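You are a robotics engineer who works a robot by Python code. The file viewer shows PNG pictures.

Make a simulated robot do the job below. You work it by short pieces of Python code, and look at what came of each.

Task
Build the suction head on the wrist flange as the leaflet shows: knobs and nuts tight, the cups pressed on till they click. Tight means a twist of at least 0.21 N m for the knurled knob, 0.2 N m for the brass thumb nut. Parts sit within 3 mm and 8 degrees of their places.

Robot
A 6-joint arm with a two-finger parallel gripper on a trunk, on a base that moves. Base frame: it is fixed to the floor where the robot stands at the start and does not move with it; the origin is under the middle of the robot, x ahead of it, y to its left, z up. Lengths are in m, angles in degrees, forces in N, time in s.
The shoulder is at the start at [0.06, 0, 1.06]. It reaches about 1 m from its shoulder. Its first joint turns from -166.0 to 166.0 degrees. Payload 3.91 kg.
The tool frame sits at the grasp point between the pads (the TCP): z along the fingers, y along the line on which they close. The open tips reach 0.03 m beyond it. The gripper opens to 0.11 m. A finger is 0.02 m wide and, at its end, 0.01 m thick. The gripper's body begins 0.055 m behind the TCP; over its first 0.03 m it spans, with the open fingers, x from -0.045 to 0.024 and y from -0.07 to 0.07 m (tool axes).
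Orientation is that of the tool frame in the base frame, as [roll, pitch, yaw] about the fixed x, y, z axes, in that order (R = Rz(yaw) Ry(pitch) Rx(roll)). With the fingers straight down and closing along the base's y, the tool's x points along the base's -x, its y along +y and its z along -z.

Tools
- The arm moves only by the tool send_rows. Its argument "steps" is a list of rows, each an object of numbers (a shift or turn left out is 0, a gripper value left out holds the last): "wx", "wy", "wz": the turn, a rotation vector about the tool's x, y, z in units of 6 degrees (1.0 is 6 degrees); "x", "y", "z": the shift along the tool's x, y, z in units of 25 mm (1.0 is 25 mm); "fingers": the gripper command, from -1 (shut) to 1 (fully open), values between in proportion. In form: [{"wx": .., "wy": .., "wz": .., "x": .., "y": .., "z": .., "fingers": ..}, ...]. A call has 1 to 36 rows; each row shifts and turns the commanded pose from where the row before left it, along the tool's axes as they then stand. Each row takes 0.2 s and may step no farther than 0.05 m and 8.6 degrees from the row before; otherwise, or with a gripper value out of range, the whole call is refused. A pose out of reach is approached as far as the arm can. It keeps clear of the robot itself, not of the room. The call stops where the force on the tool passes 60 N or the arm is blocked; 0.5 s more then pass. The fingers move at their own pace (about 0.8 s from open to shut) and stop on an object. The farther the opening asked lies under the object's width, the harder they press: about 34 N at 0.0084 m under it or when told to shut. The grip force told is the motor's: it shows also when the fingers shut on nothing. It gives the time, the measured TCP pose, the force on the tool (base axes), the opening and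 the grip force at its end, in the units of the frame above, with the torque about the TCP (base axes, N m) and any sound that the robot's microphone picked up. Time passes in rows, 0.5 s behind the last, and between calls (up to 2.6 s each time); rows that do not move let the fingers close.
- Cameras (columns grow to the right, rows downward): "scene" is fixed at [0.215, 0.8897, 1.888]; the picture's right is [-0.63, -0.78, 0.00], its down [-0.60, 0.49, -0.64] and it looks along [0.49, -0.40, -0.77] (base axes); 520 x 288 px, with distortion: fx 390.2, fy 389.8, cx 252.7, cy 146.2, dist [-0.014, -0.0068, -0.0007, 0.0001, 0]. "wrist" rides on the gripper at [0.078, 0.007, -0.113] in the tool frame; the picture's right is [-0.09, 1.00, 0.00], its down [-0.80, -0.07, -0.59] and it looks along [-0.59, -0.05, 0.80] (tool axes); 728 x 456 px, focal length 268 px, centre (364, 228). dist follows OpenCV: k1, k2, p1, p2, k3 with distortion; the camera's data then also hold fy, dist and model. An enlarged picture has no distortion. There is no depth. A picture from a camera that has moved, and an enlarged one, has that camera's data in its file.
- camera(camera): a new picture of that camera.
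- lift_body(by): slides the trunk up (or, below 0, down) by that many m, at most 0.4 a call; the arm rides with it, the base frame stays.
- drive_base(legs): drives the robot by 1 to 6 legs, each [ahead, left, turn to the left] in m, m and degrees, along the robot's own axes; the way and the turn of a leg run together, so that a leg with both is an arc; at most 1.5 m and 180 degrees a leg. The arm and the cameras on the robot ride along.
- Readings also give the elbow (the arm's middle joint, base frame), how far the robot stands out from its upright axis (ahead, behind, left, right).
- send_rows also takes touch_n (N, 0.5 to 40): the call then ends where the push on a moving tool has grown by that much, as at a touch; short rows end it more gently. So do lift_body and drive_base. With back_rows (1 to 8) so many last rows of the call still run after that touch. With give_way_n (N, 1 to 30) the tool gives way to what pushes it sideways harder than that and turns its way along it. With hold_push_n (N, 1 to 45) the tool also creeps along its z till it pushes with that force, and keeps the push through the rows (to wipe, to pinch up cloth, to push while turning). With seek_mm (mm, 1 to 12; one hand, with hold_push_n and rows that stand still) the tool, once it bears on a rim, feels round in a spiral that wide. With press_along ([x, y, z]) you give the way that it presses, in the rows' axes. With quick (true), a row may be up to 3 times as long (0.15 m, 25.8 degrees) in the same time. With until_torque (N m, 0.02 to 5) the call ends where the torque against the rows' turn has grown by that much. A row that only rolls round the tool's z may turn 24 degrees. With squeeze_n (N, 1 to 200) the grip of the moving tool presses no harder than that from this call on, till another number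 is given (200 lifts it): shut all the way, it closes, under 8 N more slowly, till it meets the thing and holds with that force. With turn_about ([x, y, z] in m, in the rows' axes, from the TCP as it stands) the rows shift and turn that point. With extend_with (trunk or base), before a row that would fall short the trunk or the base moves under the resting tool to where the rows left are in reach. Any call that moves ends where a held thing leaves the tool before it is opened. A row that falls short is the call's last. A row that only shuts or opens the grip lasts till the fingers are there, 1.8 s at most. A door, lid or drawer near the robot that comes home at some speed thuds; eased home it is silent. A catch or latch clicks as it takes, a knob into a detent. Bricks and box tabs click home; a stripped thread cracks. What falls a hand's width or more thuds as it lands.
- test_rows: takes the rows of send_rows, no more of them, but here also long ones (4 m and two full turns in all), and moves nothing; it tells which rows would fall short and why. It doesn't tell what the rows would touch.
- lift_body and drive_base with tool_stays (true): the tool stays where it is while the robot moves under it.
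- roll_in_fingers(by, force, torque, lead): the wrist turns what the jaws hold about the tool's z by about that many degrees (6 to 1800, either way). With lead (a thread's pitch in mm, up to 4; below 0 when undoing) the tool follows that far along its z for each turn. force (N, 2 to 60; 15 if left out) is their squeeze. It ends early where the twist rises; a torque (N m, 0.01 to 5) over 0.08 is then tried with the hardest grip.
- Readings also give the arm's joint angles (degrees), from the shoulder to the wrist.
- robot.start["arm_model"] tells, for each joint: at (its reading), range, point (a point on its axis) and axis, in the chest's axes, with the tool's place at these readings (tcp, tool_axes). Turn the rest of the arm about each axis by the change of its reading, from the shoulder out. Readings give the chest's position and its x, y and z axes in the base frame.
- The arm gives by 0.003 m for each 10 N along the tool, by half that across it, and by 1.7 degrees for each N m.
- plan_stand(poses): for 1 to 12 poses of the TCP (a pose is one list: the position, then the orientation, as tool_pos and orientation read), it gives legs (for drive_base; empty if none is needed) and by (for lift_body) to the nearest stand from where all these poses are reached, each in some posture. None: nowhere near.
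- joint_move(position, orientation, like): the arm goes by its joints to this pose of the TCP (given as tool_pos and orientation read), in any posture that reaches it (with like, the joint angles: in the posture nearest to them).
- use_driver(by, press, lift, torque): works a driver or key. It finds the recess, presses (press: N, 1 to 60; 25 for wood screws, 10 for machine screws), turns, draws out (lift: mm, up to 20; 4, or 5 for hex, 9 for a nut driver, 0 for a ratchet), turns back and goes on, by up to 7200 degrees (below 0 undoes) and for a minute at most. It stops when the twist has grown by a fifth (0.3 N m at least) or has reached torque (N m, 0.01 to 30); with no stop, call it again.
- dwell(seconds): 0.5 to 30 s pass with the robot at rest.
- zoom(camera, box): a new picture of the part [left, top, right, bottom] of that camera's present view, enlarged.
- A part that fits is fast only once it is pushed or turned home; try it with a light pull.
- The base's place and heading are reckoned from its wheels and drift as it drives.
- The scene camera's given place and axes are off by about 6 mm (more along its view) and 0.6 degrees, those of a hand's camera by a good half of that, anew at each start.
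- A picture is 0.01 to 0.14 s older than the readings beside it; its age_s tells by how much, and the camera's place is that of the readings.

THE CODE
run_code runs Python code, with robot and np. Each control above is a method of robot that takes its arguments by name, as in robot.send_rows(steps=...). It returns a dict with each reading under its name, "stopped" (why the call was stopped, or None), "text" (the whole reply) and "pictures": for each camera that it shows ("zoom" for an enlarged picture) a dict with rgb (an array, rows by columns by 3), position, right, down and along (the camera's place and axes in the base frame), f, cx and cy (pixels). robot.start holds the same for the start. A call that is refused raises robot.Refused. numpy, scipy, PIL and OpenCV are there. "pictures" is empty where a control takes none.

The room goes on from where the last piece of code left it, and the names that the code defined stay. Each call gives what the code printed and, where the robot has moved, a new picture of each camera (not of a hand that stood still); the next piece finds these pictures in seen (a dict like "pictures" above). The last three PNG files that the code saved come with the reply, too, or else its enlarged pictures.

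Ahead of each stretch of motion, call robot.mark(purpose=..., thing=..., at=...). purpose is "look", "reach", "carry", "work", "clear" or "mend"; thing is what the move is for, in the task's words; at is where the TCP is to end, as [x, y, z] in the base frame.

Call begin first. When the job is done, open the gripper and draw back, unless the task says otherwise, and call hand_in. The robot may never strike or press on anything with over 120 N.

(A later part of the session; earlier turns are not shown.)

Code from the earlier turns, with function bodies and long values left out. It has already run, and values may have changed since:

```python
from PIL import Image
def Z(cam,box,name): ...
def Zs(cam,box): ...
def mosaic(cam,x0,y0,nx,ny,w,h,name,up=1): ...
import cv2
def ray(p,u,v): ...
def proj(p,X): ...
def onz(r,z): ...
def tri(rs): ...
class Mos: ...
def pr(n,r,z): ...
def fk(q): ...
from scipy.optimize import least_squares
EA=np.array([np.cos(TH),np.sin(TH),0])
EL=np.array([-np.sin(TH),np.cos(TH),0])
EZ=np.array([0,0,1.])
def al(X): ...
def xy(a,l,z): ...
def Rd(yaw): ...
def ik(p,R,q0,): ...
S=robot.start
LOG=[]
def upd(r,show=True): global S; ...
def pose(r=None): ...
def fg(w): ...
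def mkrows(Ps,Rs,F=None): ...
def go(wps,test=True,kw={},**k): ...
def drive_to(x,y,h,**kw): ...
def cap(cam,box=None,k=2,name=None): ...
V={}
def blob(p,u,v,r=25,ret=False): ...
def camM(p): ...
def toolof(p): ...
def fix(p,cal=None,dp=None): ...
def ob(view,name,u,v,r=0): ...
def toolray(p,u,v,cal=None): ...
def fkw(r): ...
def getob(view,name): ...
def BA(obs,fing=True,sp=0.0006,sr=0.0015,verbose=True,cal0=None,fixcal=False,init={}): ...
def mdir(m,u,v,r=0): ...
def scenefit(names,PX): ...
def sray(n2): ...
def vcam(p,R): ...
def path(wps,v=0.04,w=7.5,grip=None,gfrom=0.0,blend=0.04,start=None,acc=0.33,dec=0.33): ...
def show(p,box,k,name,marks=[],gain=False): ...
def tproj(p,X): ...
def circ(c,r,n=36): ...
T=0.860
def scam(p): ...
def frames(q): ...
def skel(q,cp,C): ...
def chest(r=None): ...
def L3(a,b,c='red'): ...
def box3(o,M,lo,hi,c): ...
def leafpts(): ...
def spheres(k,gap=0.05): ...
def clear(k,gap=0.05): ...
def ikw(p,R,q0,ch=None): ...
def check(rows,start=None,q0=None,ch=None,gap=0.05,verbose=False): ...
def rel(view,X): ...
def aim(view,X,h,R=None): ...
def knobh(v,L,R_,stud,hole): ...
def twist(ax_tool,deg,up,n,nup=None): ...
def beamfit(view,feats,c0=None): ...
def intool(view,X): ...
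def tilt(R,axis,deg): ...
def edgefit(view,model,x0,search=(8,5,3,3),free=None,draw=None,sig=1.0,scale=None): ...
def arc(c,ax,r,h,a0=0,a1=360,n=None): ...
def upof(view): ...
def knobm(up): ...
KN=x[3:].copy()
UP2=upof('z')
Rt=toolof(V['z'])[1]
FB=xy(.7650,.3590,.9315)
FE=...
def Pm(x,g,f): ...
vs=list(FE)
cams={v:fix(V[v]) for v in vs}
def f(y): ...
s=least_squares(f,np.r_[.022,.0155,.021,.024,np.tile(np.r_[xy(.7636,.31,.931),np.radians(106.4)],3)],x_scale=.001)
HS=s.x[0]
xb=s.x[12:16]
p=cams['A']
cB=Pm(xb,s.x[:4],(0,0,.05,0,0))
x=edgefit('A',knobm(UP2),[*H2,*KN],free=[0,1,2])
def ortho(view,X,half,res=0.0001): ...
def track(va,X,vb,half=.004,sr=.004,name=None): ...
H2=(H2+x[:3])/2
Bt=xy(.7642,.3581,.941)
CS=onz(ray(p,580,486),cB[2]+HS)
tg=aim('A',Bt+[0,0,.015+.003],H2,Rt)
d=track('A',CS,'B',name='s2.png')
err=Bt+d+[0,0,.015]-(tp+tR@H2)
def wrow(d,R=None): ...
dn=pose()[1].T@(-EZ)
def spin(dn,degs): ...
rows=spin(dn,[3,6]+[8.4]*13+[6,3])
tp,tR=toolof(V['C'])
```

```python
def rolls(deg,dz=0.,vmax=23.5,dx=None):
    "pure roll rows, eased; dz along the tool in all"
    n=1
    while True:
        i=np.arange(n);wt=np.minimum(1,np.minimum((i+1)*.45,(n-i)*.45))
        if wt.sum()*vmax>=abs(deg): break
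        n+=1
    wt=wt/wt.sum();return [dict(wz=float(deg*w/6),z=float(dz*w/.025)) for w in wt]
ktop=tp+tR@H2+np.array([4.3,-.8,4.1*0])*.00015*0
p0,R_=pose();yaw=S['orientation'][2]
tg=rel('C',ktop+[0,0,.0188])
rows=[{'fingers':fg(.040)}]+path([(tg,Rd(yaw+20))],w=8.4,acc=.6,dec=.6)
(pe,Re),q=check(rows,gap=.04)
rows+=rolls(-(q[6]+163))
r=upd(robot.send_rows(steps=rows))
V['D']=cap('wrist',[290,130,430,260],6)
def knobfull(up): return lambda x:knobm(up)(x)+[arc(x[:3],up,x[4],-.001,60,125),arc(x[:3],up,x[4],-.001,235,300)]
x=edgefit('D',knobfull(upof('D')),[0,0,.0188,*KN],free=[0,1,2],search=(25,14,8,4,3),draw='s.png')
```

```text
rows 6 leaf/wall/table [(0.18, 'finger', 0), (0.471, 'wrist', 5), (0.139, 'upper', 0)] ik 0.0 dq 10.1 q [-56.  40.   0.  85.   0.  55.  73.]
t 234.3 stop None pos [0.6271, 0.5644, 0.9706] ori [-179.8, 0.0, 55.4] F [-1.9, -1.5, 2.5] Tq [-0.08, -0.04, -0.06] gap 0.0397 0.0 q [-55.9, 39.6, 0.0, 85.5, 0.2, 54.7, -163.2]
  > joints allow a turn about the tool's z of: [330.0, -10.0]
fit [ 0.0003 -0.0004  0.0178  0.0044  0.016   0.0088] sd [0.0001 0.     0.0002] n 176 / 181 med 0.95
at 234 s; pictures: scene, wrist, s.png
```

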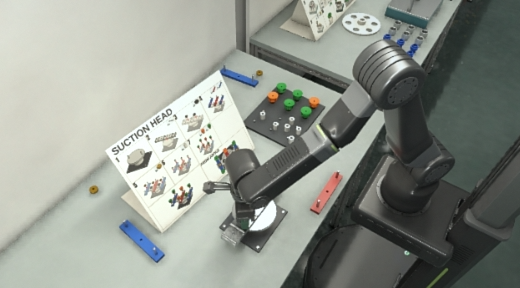

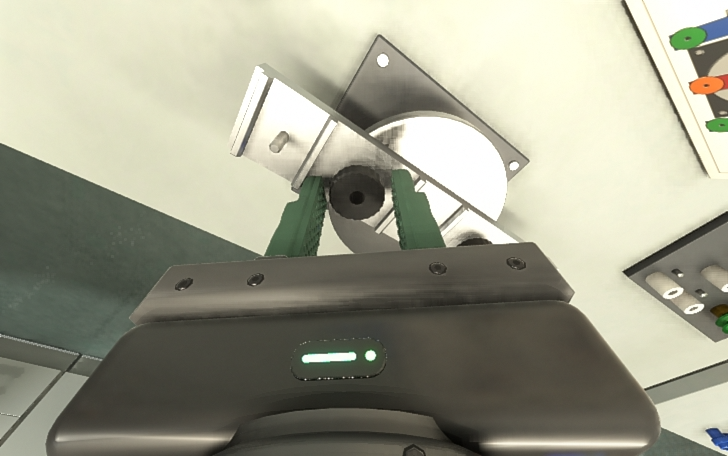

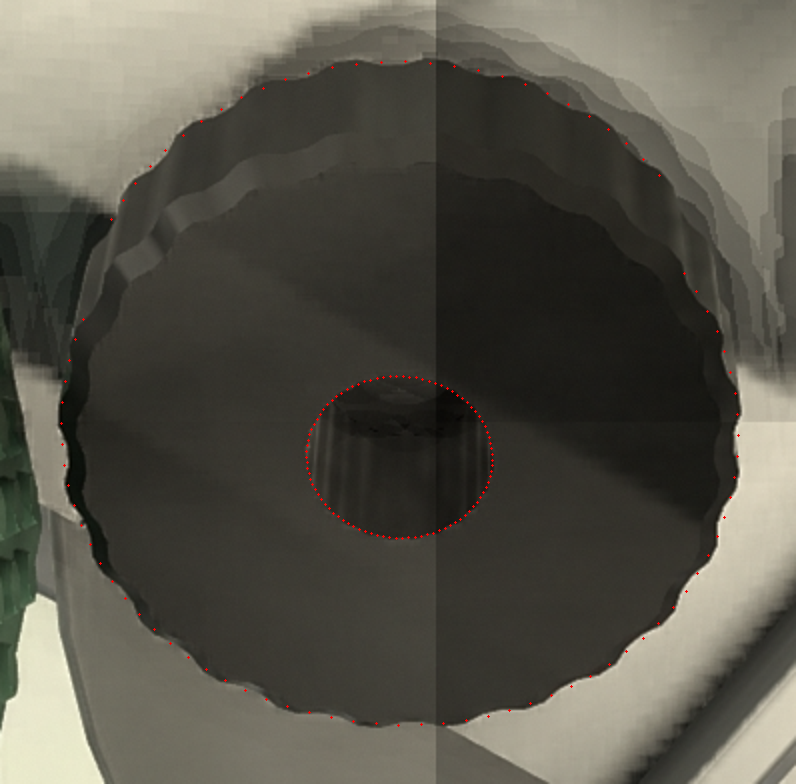

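```python
def stroke(deg,gin,gout,lead=.00125,back=True,zback=None,ut=.15,vmax=23.5):
    dz=lead*deg/360
    upd(robot.send_rows(steps=[{'fingers':fg(gin)}]),False)
    r=upd(robot.send_rows(steps=rolls(deg,dz,vmax),until_torque=ut),False)
    print('fwd: stop',r['stopped'],'z',r['tool_pos'][2],'F',r['wrist_force'],'Tz',r['ft_torque'][2],'gap',r['finger_gap'],r['finger_force'],'q6',r['joint angles'][6],[l for l in r['text'].split('\n') if 'sound' in l or 'heard' in l])
    if r['stopped'] or not back: return r
    upd(robot.send_rows(steps=[{'fingers':fg(gout)}]+rolls(-deg,-dz if zback is None else zback)),False)
    return r
for i in range(2):
    r=stroke(326,.0265,.040)
    V['D']=cap('wrist',[290,130,430,260],6)
    x=edgefit('D',knobfull(upof('D')),x,free=[0,1,2],search=(20,12,8,4,3),draw='s.png');print(S['tool_pos'],S['wrist_force'])
    if r['stopped']: break
```

```text
fwd: stop None z 0.9673 F [-0.6, -3.1, 0.7] Tz 0.04 gap 0.0306 13.6 q6 163.1 []
fit [0.0009 0.0015 0.019  0.0044 0.016  0.0088] sd [0.0001 0.     0.0002] n 174 / 181 med 0.93
[0.6246, 0.5637, 0.969] [-2.0, -1.2, 3.2]
fwd: stop None z 0.968 F [-2.6, -0.7, -0.2] Tz 0.06 gap 0.0305 15.4 q6 163.2 []
fit [-0.     -0.0001  0.0205  0.0044  0.016   0.0088] sd [0.0001 0.     0.0002] n 172 / 181 med 0.78
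[0.6263, 0.5641, 0.9705] [0.4, -0.7, -0.5]
at 252 s; pictures: scene, wrist, s.png
```

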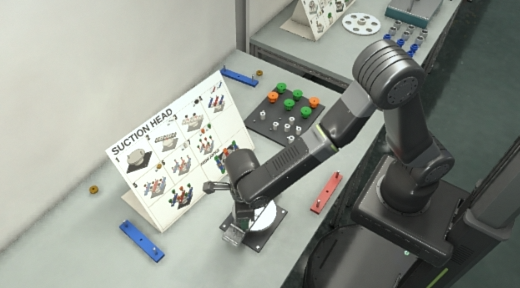

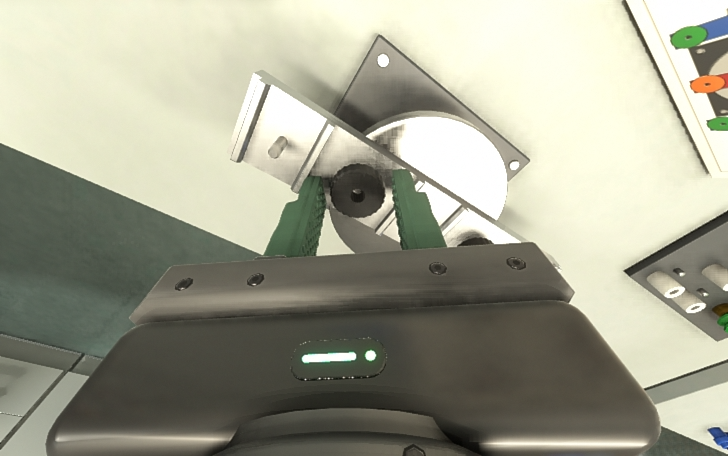

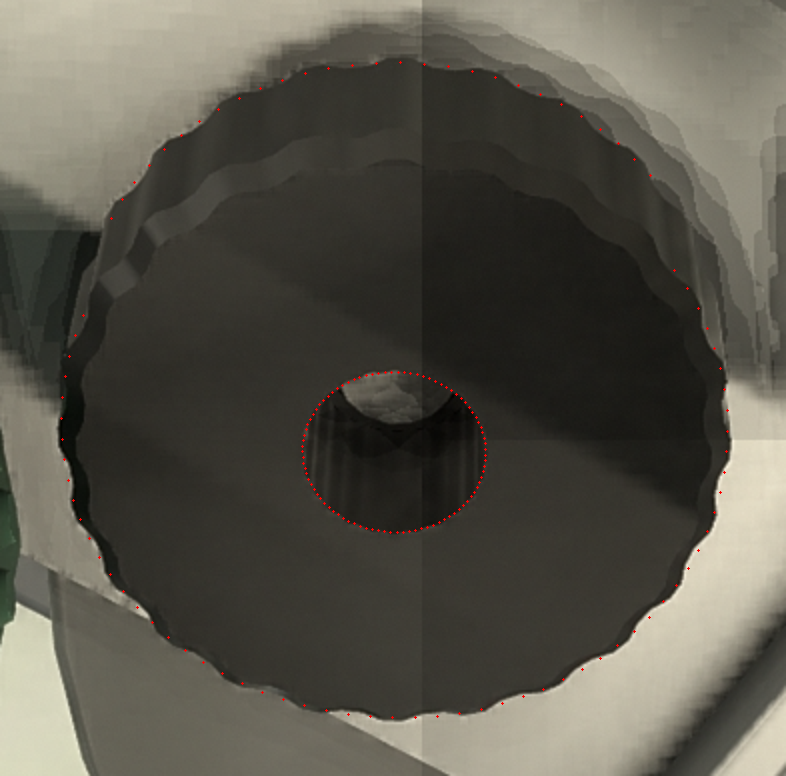

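```python
def studdepth(v,c,d0,r=.003,draw=None):
    up=upof(v)
    return edgefit(v,lambda x:[arc(c,up,r,-x[0],140,220,15)],[d0],search=(14,6,3),draw=draw)[0]
D1=studdepth('v',np.array([-.0019,-.0002,.04]),.006,draw='s2.png')
print('now',studdepth('D',x[:3],.009),'seated',D1)
r=stroke(326,.0265,.040,zback=-.0014)
V['D']=cap('wrist',[290,130,430,260],6)
x=edgefit('D',knobfull(upof('D')),x,free=[0,1,2],search=(20,12,8,4,3),draw='s.png');print(S['tool_pos'],S['wrist_force'])
print('now',studdepth('D',x[:3],.008,draw='s3.png'))
```

```text
fit [0.0059] sd [0.] n 15 / 15 med 0.23
fit [0.0083] sd [0.] n 15 / 15 med 0.21
now 0.008282750576284064 seated 0.005865552283057696
fwd: stop None z 0.9686 F [0.4, -1.3, 3.9] Tz -0.02 gap 0.0306 16.5 q6 162.8 []
fit [-0.0009  0.0006  0.0211  0.0044  0.016   0.0088] sd [0.0001 0.     0.0002] n 179 / 181 med 0.77
[0.6268, 0.5656, 0.9686] [-0.9, 0.2, -0.8]
fit [0.0072] sd [0.0001] n 15 / 15 med 0.77
now 0.007189687025196152
at 261 s; pictures: scene, wrist, s2.png, s.png, s3.png
```

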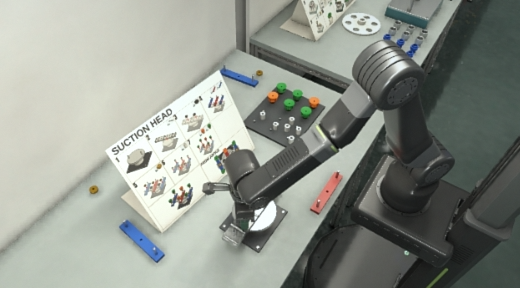

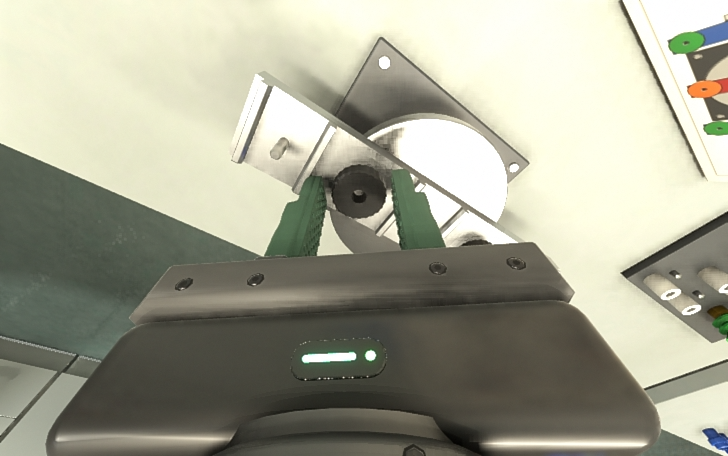

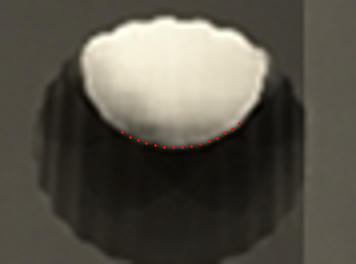

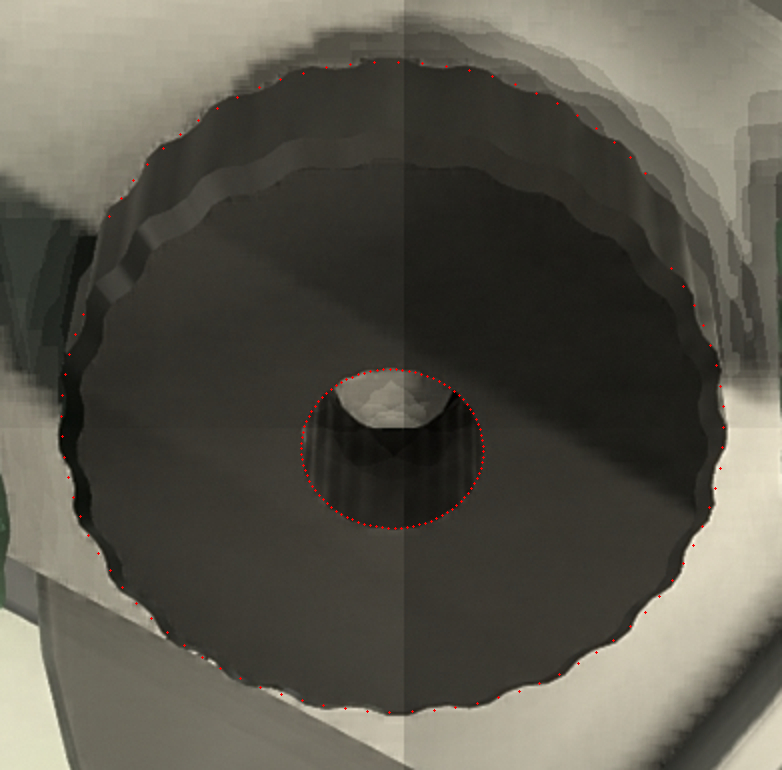

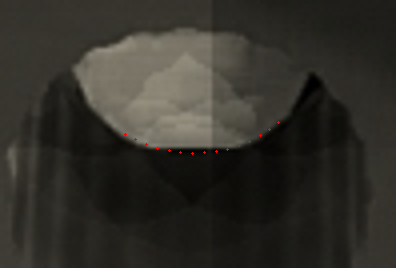

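```python
def prof(degs,lead=.00125): return [dict(wz=float(d/6),z=float(lead*d/360/.025)) for d in degs]
upd(robot.send_rows(steps=[{'fingers':fg(.0265)}]),False)
degs=[10,20]+[23]*8+[16,10]+[6]*14;print(sum(degs))
r=upd(robot.send_rows(steps=prof(degs),until_torque=.12))
```

```text
324
t 267.6 stop None pos [0.6273, 0.5635, 0.9683] ori [-180.0, -0.4, 91.3] F [1.0, 2.6, 0.0] Tq [0.02, 0.01, 0.06] gap 0.0306 16.5 q [-56.0, 39.6, 0.0, 85.8, 0.2, 54.2, 161.0]
  > joints allow a turn about the tool's z of: [10.0, -330.0]
at 268 s; pictures: scene, wrist
```

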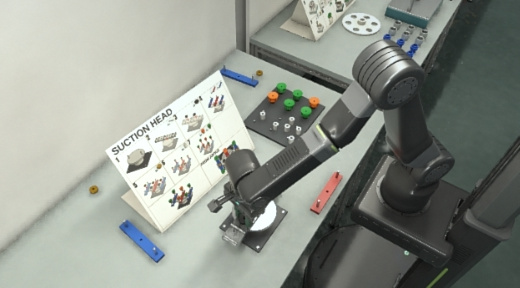

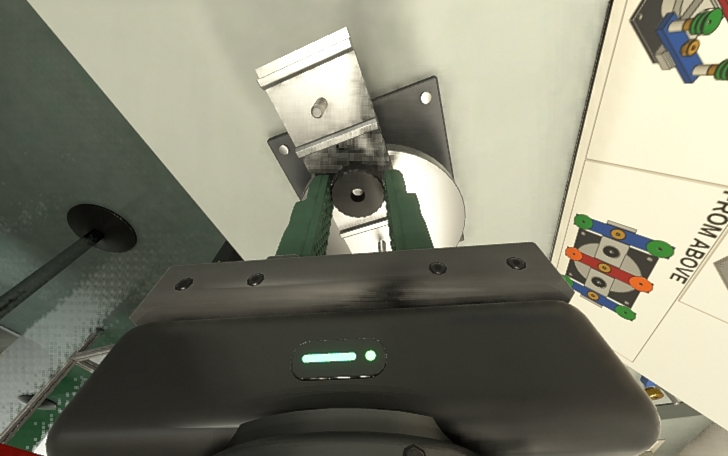

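```python
upd(robot.send_rows(steps=[{'fingers':fg(.039),'z':-.0011/.025}]+rolls(-230)),False)
V['D']=cap('wrist',[290,120,430,250],6)
x=edgefit('D',knobfull(upof('D')),x,free=[0,1,2],search=(20,12,8,4,3),draw='s.png');print(S['tool_pos'],S['wrist_force'])
print('now',studdepth('D',x[:3],.0065))
upd(robot.send_rows(steps=[{'x':float(x[0]/.025*.7),'y':float(x[1]/.025*.7),'z':.0007/.025,'fingers':-1},{},{},{}]),False)
r=upd(robot.send_rows(steps=prof([3]+[5]*34),until_torque=.15))
```

```text
fit [-0.0009 -0.0007  0.0226  0.0044  0.016   0.0088] sd [0.0001 0.     0.0002] n 180 / 181 med 0.76
[0.6262, 0.5627, 0.9689] [-0.6, 0.5, -0.5]
fit [0.0059] sd [0.] n 15 / 15 med 0.23
now 0.005945541333397392
t 272.9 stop stopped in row 3: the torque grew by the amount asked; the commanded pose is now the measured one pos [0.6262, 0.5648, 0.9685] ori [179.9, 0.1, -48.9] F [1.5, -1.5, 1.5] Tq [0.06, -0.03, -0.13] gap 0.0307 34.3 q [-56.1, 39.8, 0.0, 85.4, 0.1, 54.8, -58.7]
  > joints allow a turn about the tool's z of: [230.0, -110.0]
  > stopped in row 3: the torque grew by the amount asked; the commanded pose is now the measured one
at 273 s; pictures: scene, wrist, s.png
```

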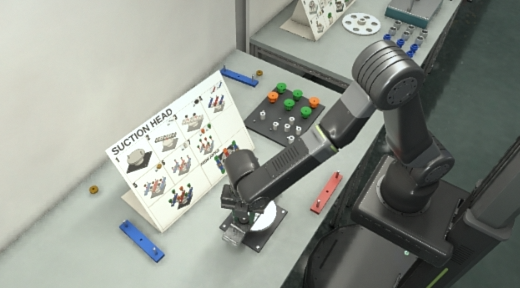

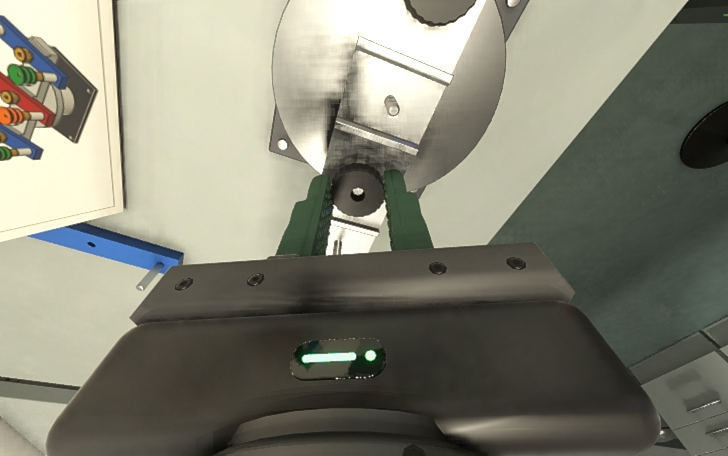

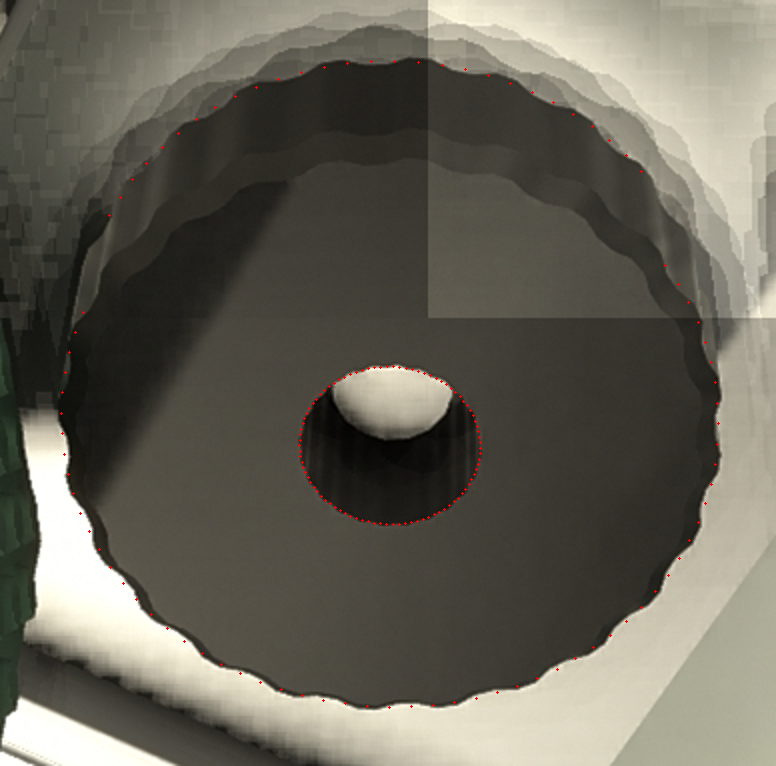

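```python
def snug(target,step=2.,n=25):
    for i in range(n):
        r=upd(robot.send_rows(steps=[{'wz':step/6}]),False)
        print(r['joint angles'][6],r['ft_torque'][2],r['wrist_force'],[l for l in r['text'].split('\n') if 'sound' in l or 'heard' in l or 'crack' in l])
        if r['ft_torque'][2]>=target or r['stopped']: break
snug(.29,2.5)
```

```text
-56.6 0.17 [1.7, -2.1, -0.5] []
-54.4 0.19 [1.0, -2.6, 0.8] []
-51.7 0.26 [1.1, -2.0, 0.1] []
-49.1 0.28 [0.9, -2.4, 0.2] []
-46.8 0.26 [-0.5, -0.8, 1.7] []
-44.2 0.26 [-0.3, 0.5, 0.1] []
-41.8 0.08 [-0.8, 0.8, 0.5] []
-39.8 0.26 [-2.0, -0.4, -0.4] []
-37.2 0.32 [0.9, -1.3, -0.4] []
at 277 s; pictures: scene, wrist
```

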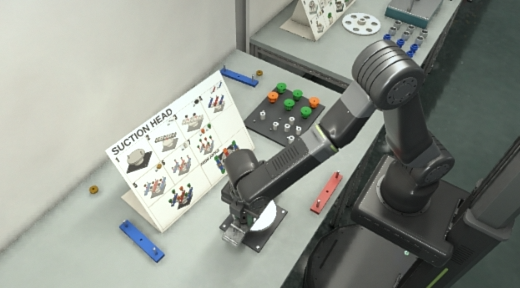

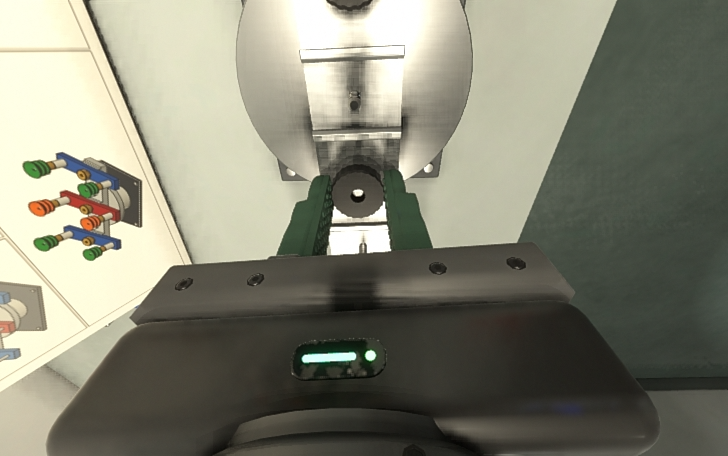

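```python
ks=set()
for L in LOG: ks|=set(L)
print(ks)
V['E']=cap('wrist',[0,0,728,260],2)
V['Es']=cap('scene',[100,200,190,280],8,'s.png')
V['Es2']=cap('scene',[295,160,355,225],8,'s2.png')
V['Es3']=cap('scene',[210,55,275,95],10,'s3.png')
```

```text
{'chest position', 'stopped in row 6', 'robot x, y, heading', 'stopped in row 8', 't', 'orientation', 'chest axes', 'wrist_force', 'stopped in row 12', 'finger_gap', 'stopped in row 10', 'stopped in row 4', 'stopped in row 3', 'mean force', 'ft_torque', 'elbow', 'tool_pos', 'stopped', 'text', 'joint angles', "joints allow a turn about the tool's z of", 'stands out', 'stopped in row 17', 'strokes', 'fingers rolled', 'trunk travel left (down, up)', 'finger_force'}
at 277 s; pictures: s.png, s2.png, s3.png
```

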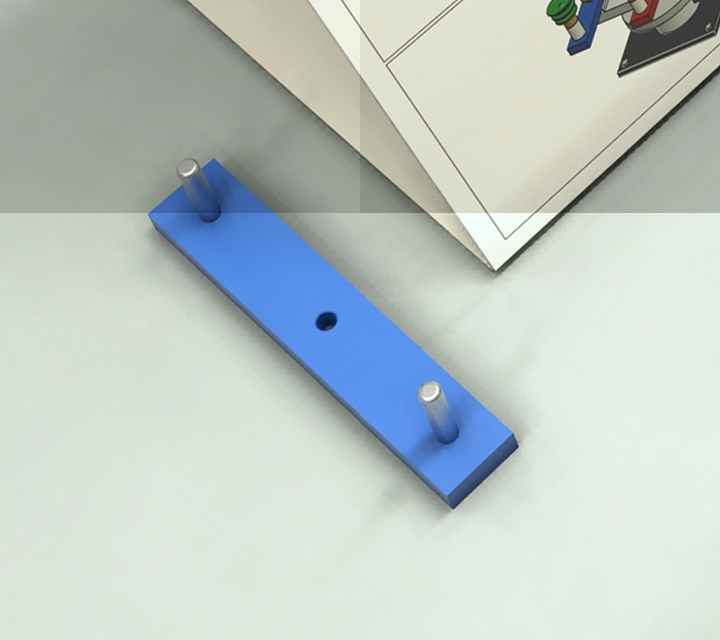

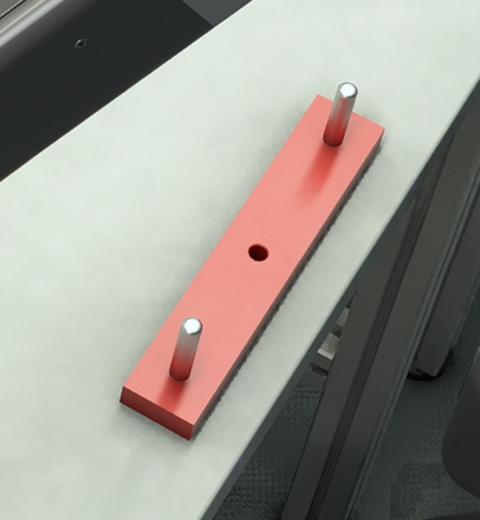

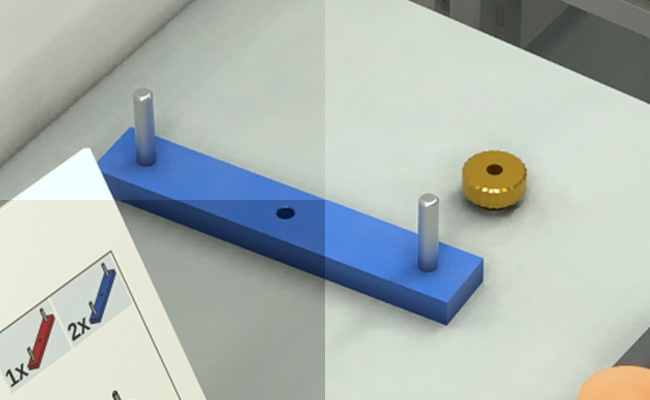

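```python
ARM={}
for n,v,hole,pins,cs,bot in [('blueL','Es',(326,321),[(188,166),(430,390)],[(149,214),(215,159),(513,433),(450,495)],((450,495),(454,509))),
   ('red','Es2',(258,252),[(348,89),(192,325)],[(319,95),(384,128),(193,425),(122,387)],((193,425),(191,441))),
   ('blueR','Es3',(285,213),[(143,93),(428,198)],[(131,127),(484,258),(448,302)],((448,302),(447,325)))]:
    sc=scam(V[v]);z=T+.011
    c=onz(ray(sc,*hole),z);C=[onz(ray(sc,*u),z) for u in cs]
    a=onz(ray(sc,*bot[1]),T);o,d=ray(sc,*bot[0]);th=(o+d*(((a-o)[:2]@d[:2])/(d[:2]@d[:2])))[2]-T
    for zp in (.900,.903):
        P=[onz(ray(sc,*u),zp) for u in pins];dv=P[0]-P[1];print(n,zp,'pins mid',al((P[0]+P[1])/2),np.linalg.norm(dv).round(4),np.degrees(np.arctan2(dv[1],dv[0])).round(1))
    print(n,al(c),'sides',[np.linalg.norm(C[i]-C[i+1]).round(4) for i in range(len(C)-1)],'thick',round(th,4))
    ARM[n]=(c,np.degrees(np.arctan2(dv[1],dv[0])))
p0,R_=pose()
for n,yaw in (('red',287),('red',107),('blueR',201),('blueL',191)):
    G=np.r_[ARM[n][0][:2],.891]
    rows=path([(p0+[0,0,.05],None),(G+[0,0,.08],Rd(yaw)),(G,None)],v=.08,w=20)
    (_,_),q=check(rows);print(n,yaw,robot.test_rows(steps=rows)['text'][:300])
```

```text
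blueL 0.9 pins mid [0.993  0.5408 0.9   ] 0.1303 9.9
blueL 0.903 pins mid [0.9914 0.5415 0.903 ] 0.1299 9.9
blueL [0.9905 0.5422 0.871 ] sides [np.float64(0.0294), np.float64(0.1628), np.float64(0.0287)] thick 0.0107
red 0.9 pins mid [0.6271 0.0999 0.9   ] 0.131 -73.6
red 0.903 pins mid [0.6266 0.102  0.903 ] 0.1306 -73.6
red [0.6266 0.1029 0.871 ] sides [np.float64(0.0288), np.float64(0.1639), np.float64(0.0296)] thick 0.0112
blueR 0.9 pins mid [ 1.1719 -0.2006  0.9   ] 0.1307 21.1
blueR 0.903 pins mid [ 1.1697 -0.1976  0.903 ] 0.1303 21.1
blueR [ 1.1681 -0.1952  0.871 ] sides [np.float64(0.1643), np.float64(0.03)] thick 0.0118
rows 8 leaf/wall/table [(0.172, 'finger', 0), (0.463, 'body', 0), (0.081, 'body', 7)] ik 0.0 dq 12.8 q [-48.  30.   0. 133.   0.  16. -43.]
red 287 every row is in reach
rows 14 leaf/wall/table [(0.172, 'finger', 0), (0.463, 'body', 0), (0.074, 'body', 13)] ik 0.0483 dq 40.5 q [ -31.   33.    0.  144.  -91.   -0. -149.]
red 107 would fall short: row 10, 11, 12, 13, 14 (row 10: joint 6 at its end (1 is at the shoulder); short by 0.024 m and 14.0 degrees; another posture of the arm reaches the last pose; with extend_with the robot looks for a place from which the rows are in reach)
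rows 13 leaf/wall/table [(-0.015, 'body', 6), (0.068, 'body', 11), (0.081, 'body', 12)] ik 0.0 dq 16.9 q [  8.  79.   0.  19.   0.  82. -13.]
blueR 201 every row is in reach
rows 10 leaf/wall/table [(0.003, 'body', 9), (0.249, 'body', 8), (0.081, 'body', 9)] ik 0.007 dq 22.4 q [-50.  86.   0.   2.  -0.  91.  55.]
blueL 191 would fall short: row 8, 9, 10 (row 8: joint 3 at its end (1 is at the shoulder); short by 0.012 m and 2.0 degrees; no clear posture reaches the last pose from here; it does with the base 0.1 m ahead and 0.0 to the left; it does with the tool turned by [30.0, 5.0, 0.0] degrees about the base axes; w
at 277 s; pictures: scene, wrist
```

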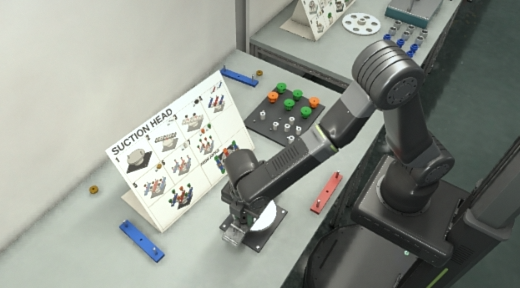

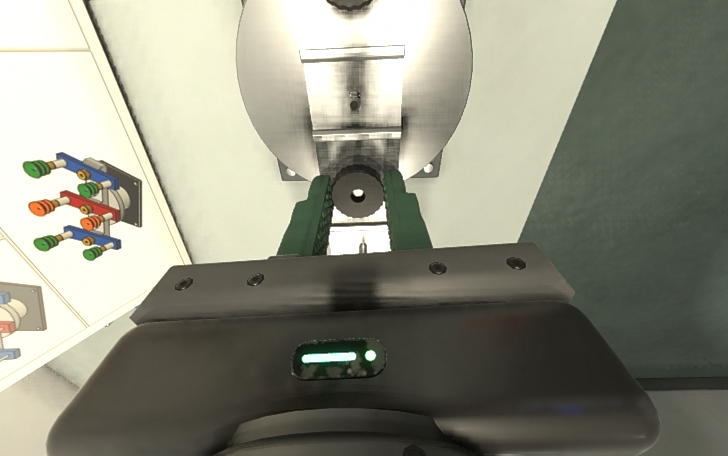

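```python
def dirv(deg): return np.array([np.cos(np.radians(deg)),np.sin(np.radians(deg)),0])
c,ang=ARM['red'];G=c-.037*dirv(286.4);G[2]=.891
p0,R_=pose()
rows=[{'fingers':fg(.042)}]+path([(p0+[0,0,.05],None),(G+[0,0,.125]+.03*EL,Rd(286.4)),(G+[0,0,.06],None)],v=.035,blend=.06,grip=.05,gfrom=.3)
check(rows);print(robot.test_rows(steps=rows)['text'])
robot.mark(purpose='clear',thing='knurled knob',at=[float(v) for v in p0+[0,0,.05]])
upd(robot.send_rows(steps=rows[:1]),False)
robot.mark(purpose='reach',thing='red cross arm',at=[float(v) for v in G])
r=upd(robot.send_rows(steps=rows[1:]))
V['F']=cap('wrist',[250,0,470,260],5,'s.png')
```

```text
rows 14 leaf/wall/table [(0.163, 'finger', 0), (0.463, 'body', 0), (0.14, 'upper', 0)] ik 0.0 dq 6.1 q [-53.  19.   0. 128.   0.  34. -37.]
every row is in reach
t 281.8 stop None pos [0.5578, 0.3188, 0.9499] ori [-179.8, 0.0, -74.2] F [-0.1, -0.5, 0.1] Tq [0.01, 0.01, -0.01] gap 0.0501 0.0 q [-54.4, 18.8, 0.0, 127.6, -0.3, 33.4, -34.8]
  > joints allow a turn about the tool's z of: [200.0, -130.0]
at 282 s; pictures: scene, wrist, s.png
```

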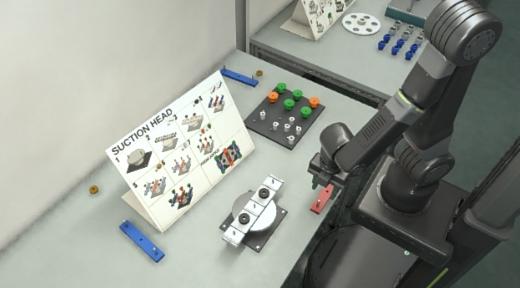

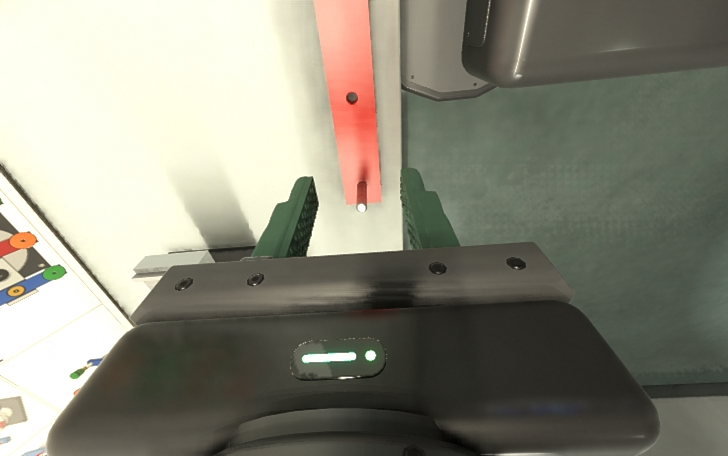

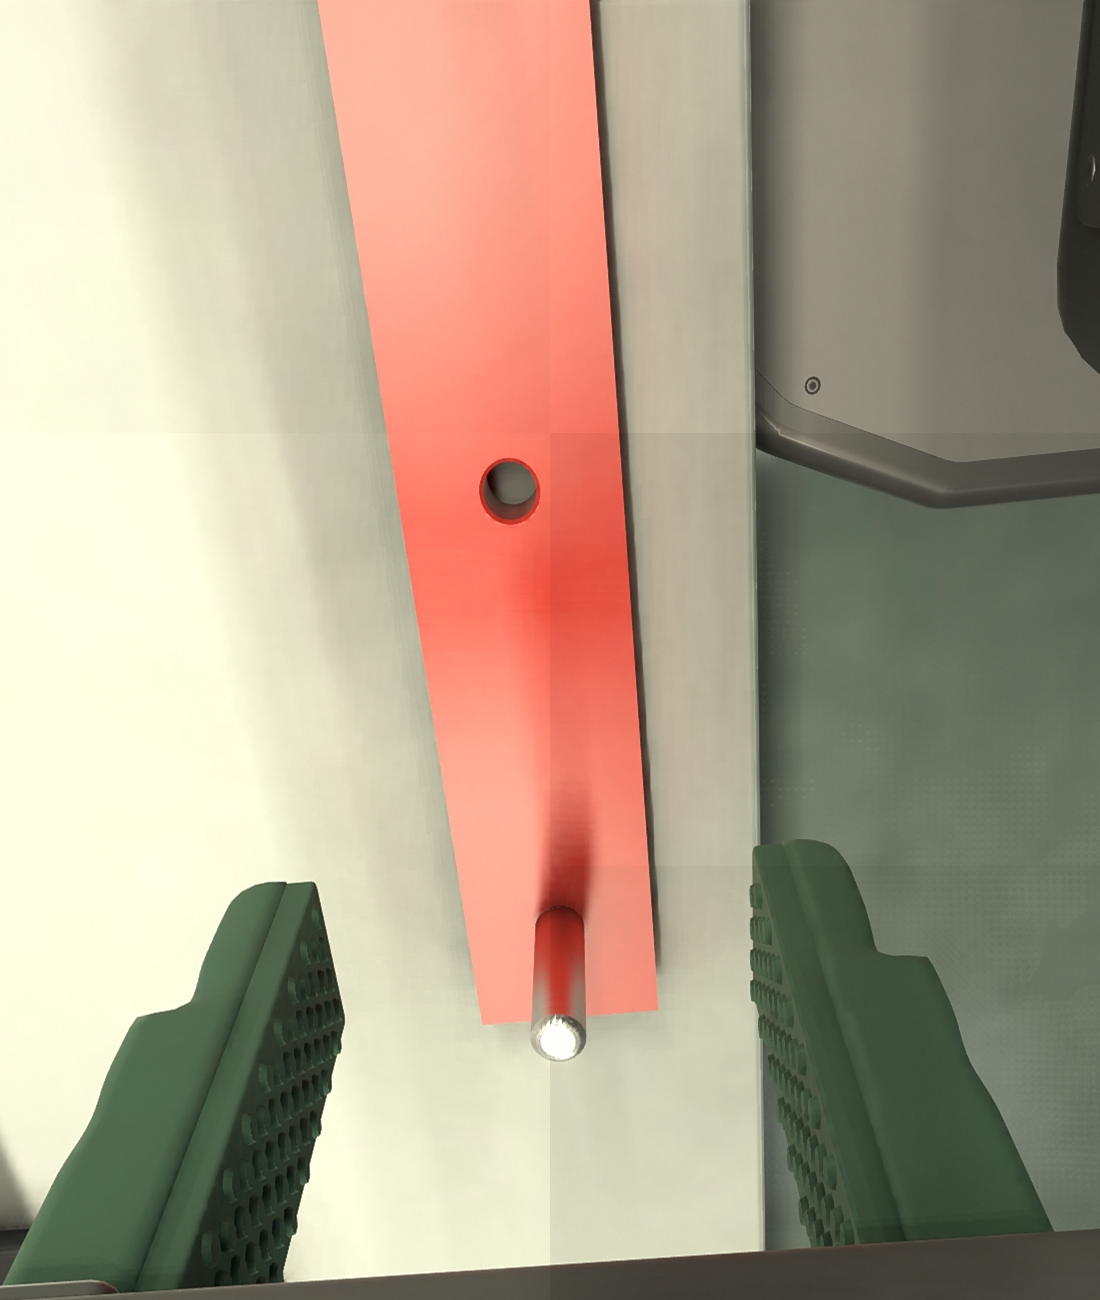

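```python
def seg(a,b,n=20): t=np.linspace(0,1,n)[:,None];return np.asarray(a)*(1-t)+np.asarray(b)*t
def axes(up,psi):
    up=np.asarray(up,float);e=np.array([np.cos(psi),np.sin(psi),0]);e=e-up*(e@up);e/=np.linalg.norm(e);return e,np.cross(e,up)
def armm(up,spans,ends=(),hole=True):
    def m(x):
        c=x[:3];e,w=axes(up,x[3]*10);hw,hl,hr=x[4:7];L=[]
        for s0,s1 in spans:
            for sg in (-1,1): L.append(seg(c+e*s0+w*sg*hw,c+e*s1+w*sg*hw,int(abs(s1-s0)/.002)+2))
        for sg in ends:
            L.append(seg(c+e*sg*hl-w*hw*.9,c+e*sg*hl-w*.006,6));L.append(seg(c+e*sg*hl+w*hw*.9,c+e*sg*hl+w*.006,6))
        if hole: L.append(arc(c,up,hr,0,0,360,40))
        return L
    return m
tp,tR=toolof(V['F']);print(al(tp))
c=intool('F',onz(ray(fix(V['F']),510,491),T+.012))
x=edgefit('F',armm(upof('F'),[(-.08,.05)],(-1,)),[*c,0,.015,.082,.004],free=[0,1,3,4,5,6],draw='s.png')
print(al(onz(ray(fix(V['F']),558,1040),.903)),al(tp+tR@x[:3]))
```

```text
[0.6263 0.1429 0.9507]
fit [ 0.0405 -0.0008  0.0787 -0.0012  0.0148  0.081   0.004 ] sd [0. 0. 0. 0. 0. 0.] n 182 / 186 med 0.24
[0.6273 0.1683 0.903 ] [0.6266 0.1025 0.872 ]
at 282 s; pictures: s.png
```

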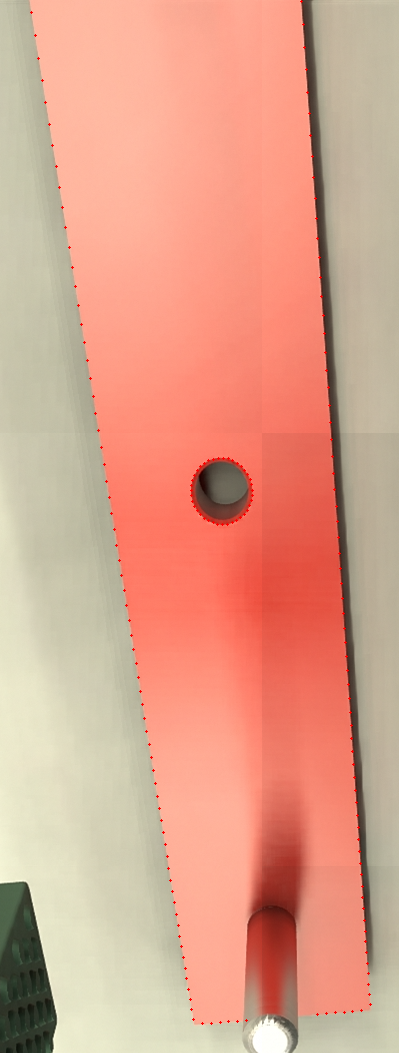

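```python
def armpose(view,x):
    tp,tR=toolof(V[view]);e,w=axes(upof(view),x[3]*10);e=tR@e;return tp+tR@x[:3],np.degrees(np.arctan2(e[1],e[0]))
x=edgefit('F',armm(upof('F'),[(-.08,.05)],(-1,)),[*x[:4],.015,.082,.004],free=[0,1,2,3,5,6])
AD=x[4:].copy();c,ang=armpose('F',x);print(al(c),ang)
def grab_low(tg,R,gap,zoff=.004,touch=2.5):
    go([(tg+[0,0,.02+zoff],R),(tg+[0,0,zoff],None)],v=.02,grip=gap,blend=.01,dec=.25,test=False)
    return upd(robot.send_rows(steps=[{'z':.06}]*5+[{'z':-.02},{'fingers':-1}],touch_n=touch,back_rows=2))
G=c-.037*dirv(ang);G[2]=.890
r=grab_low(rel('F',G),Rd(ang),.042)
V['G']=cap('wrist',[270,0,450,260],5,'s.png')
x=edgefit('G',armm(upof('G'),[(-.02,.04),(-.08,-.06)],(-1,)),[.037,0,.02,0,*AD],free=[0,1,2,3],search=(25,12,6,3),draw='s2.png')
```

```text
fit [ 0.0401 -0.0009  0.0808 -0.0012  0.015   0.0819  0.0041] sd [0. 0. 0. 0. 0. 0.] n 183 / 186 med 0.24
[0.6268 0.1029 0.8698] -73.57155969543783
t 283.4 stop None pos [0.5576, 0.3154, 0.8923] ori [-179.8, -0.1, -73.7] F [0.8, 0.1, -0.1] Tq [0.03, 0.01, 0.03] gap 0.042 0.1 q [-53.8, 30.9, 0.0, 130.2, -0.6, 18.9, -35.5]
  > joints allow a turn about the tool's z of: [210.0, -130.0]
t 286.0 stop None pos [0.5588, 0.3159, 0.8918] ori [-180.0, -0.1, -73.9] F [-1.0, 0.8, 3.5] Tq [-0.1, 0.07, -0.05] gap 0.0293 34.3 q [-53.7, 31.2, 0.0, 130.1, -0.2, 18.7, -35.9]
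  > joints allow a turn about the tool's z of: [210.0, -130.0]
  > a touch in row 4; it went on from row 6
fit [ 0.0368 -0.      0.0222  0.0002  0.015   0.0819  0.0041] sd [0. 0. 0. 0.] n 138 / 140 med 0.34
at 286 s; pictures: scene, wrist, s.png, s2.png
```

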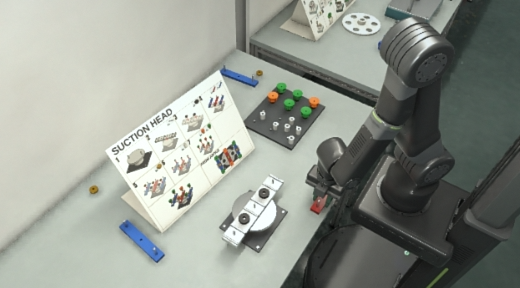

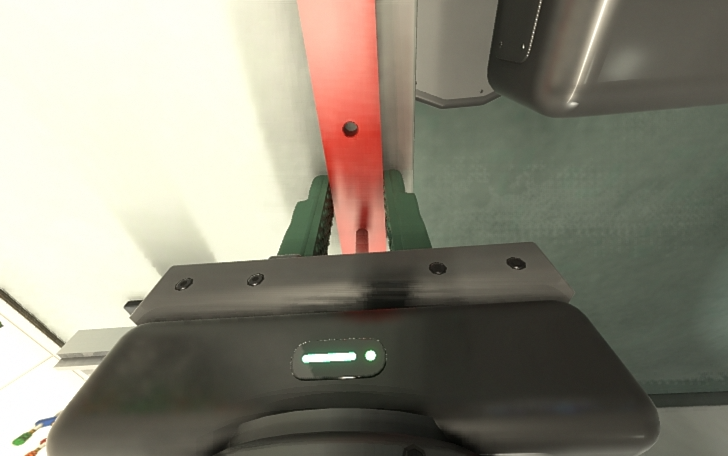

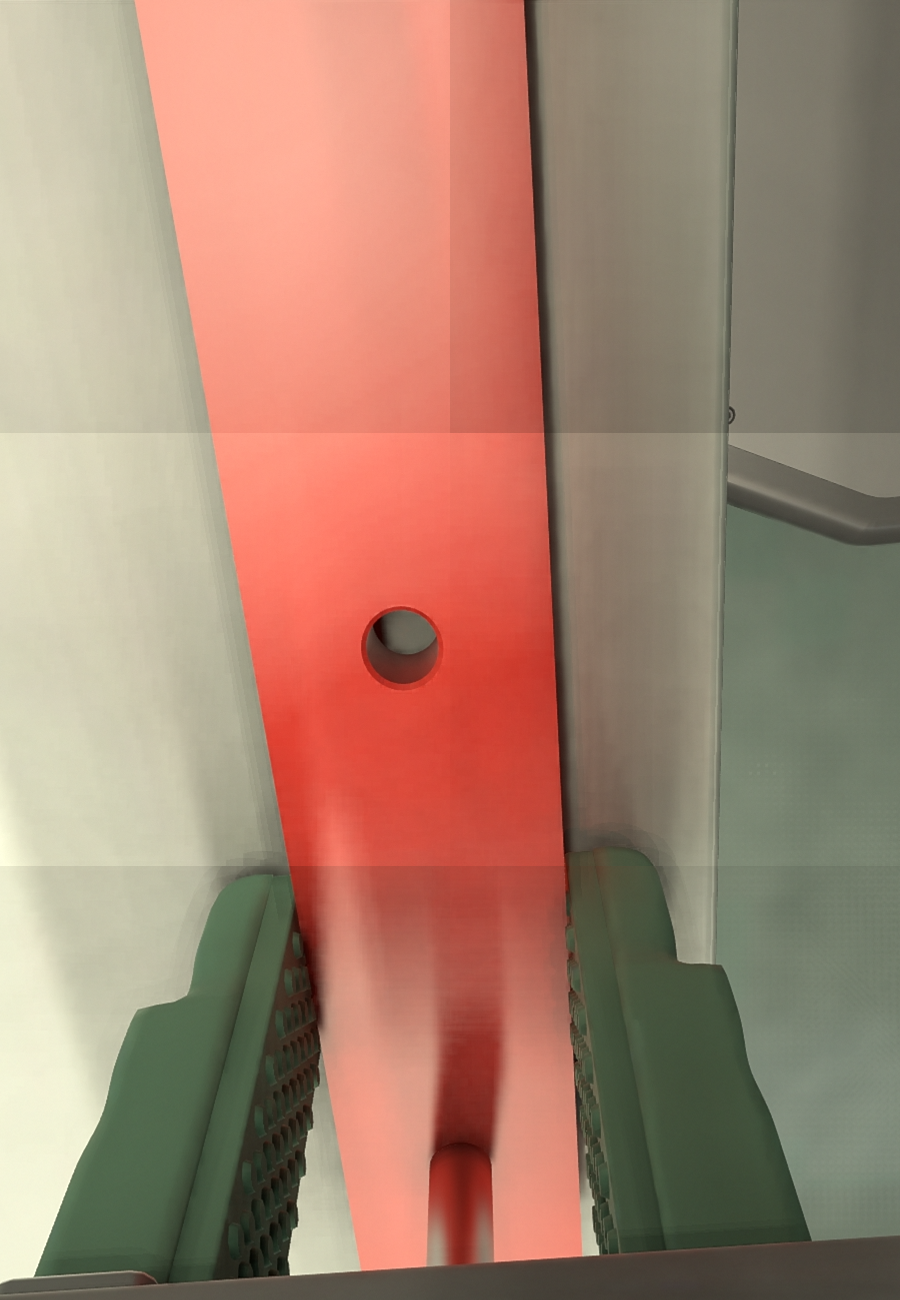

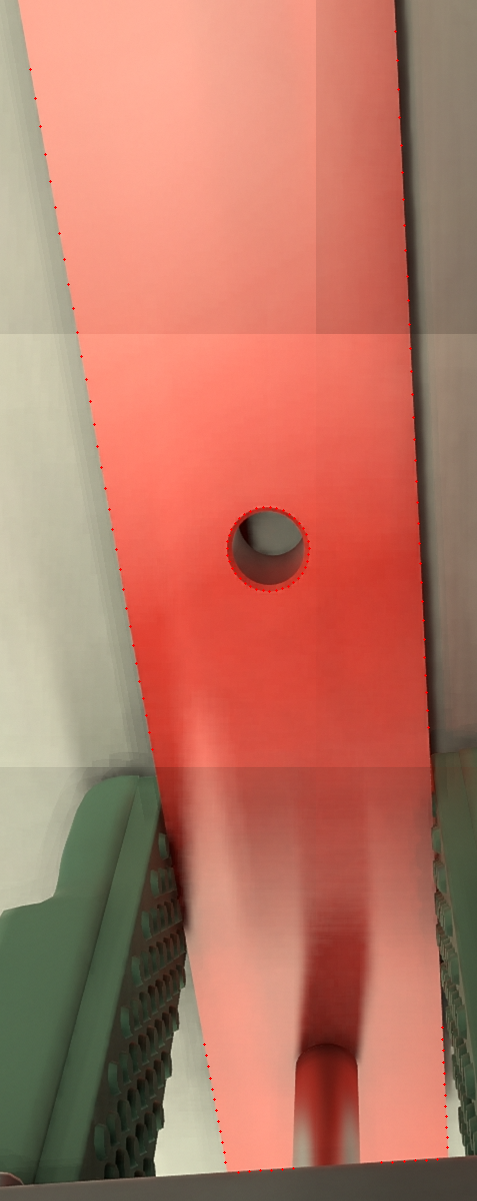

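```python
AD=np.array([.01466,.080,.004])
x=edgefit('G',armm(upof('G'),[(-.02,.04),(-.078,-.06)],()),[.0377,0,.019,0,*AD],free=[0,1,2,3],search=(12,6,3))
HA=x[:3].copy();UPA=upof('G')
BC=xy(.7646,.3084,.9318);BANG=106.0
Rp=Rd(BANG+90)
hov=BC+[0,0,.0194+.012+.012]-Rp@HA
p0,R_=pose()
robot.mark(purpose='carry',thing='red cross arm',at=[float(v) for v in BC+[0,0,.012]-Rp@HA])
rows=path([(p0+[0,0,.10]+.01*EA,None),(hov+[0,0,.025]-.02*EL,Rp),(hov,None)],v=.03,w=7,blend=.05,acc=.17,dec=.25)
check(rows,gap=.03);print(robot.test_rows(steps=rows)['text'])
r=upd(robot.send_rows(steps=rows))
V['H']=cap('wrist',[130,0,590,260],4,'s.png')
```

```text
fit [0.0377 0.0002 0.0189 0.0002 0.0147 0.08   0.004 ] sd [0. 0. 0. 0.] n 122 / 126 med 0.23
rows 22 leaf/wall/table [(0.161, 'finger', 21), (0.432, 'wrist', 21), (0.085, 'body', 0)] ik 0.0 dq 6.7 q [-49.  37.   0.  85.   0.  58.  49.]
every row is in reach
t 291.3 stop None pos [0.6779, 0.526, 0.9946] ori [179.8, -0.2, -163.6] F [0.7, -0.9, -1.5] Tq [0.02, -0.04, -0.05] gap 0.0293 34.0 q [-48.9, 36.5, 0.0, 85.8, 0.3, 57.5, 48.8]
  > joints allow a turn about the tool's z of: [120.0, -220.0]
at 291 s; pictures: scene, wrist, s.png
```

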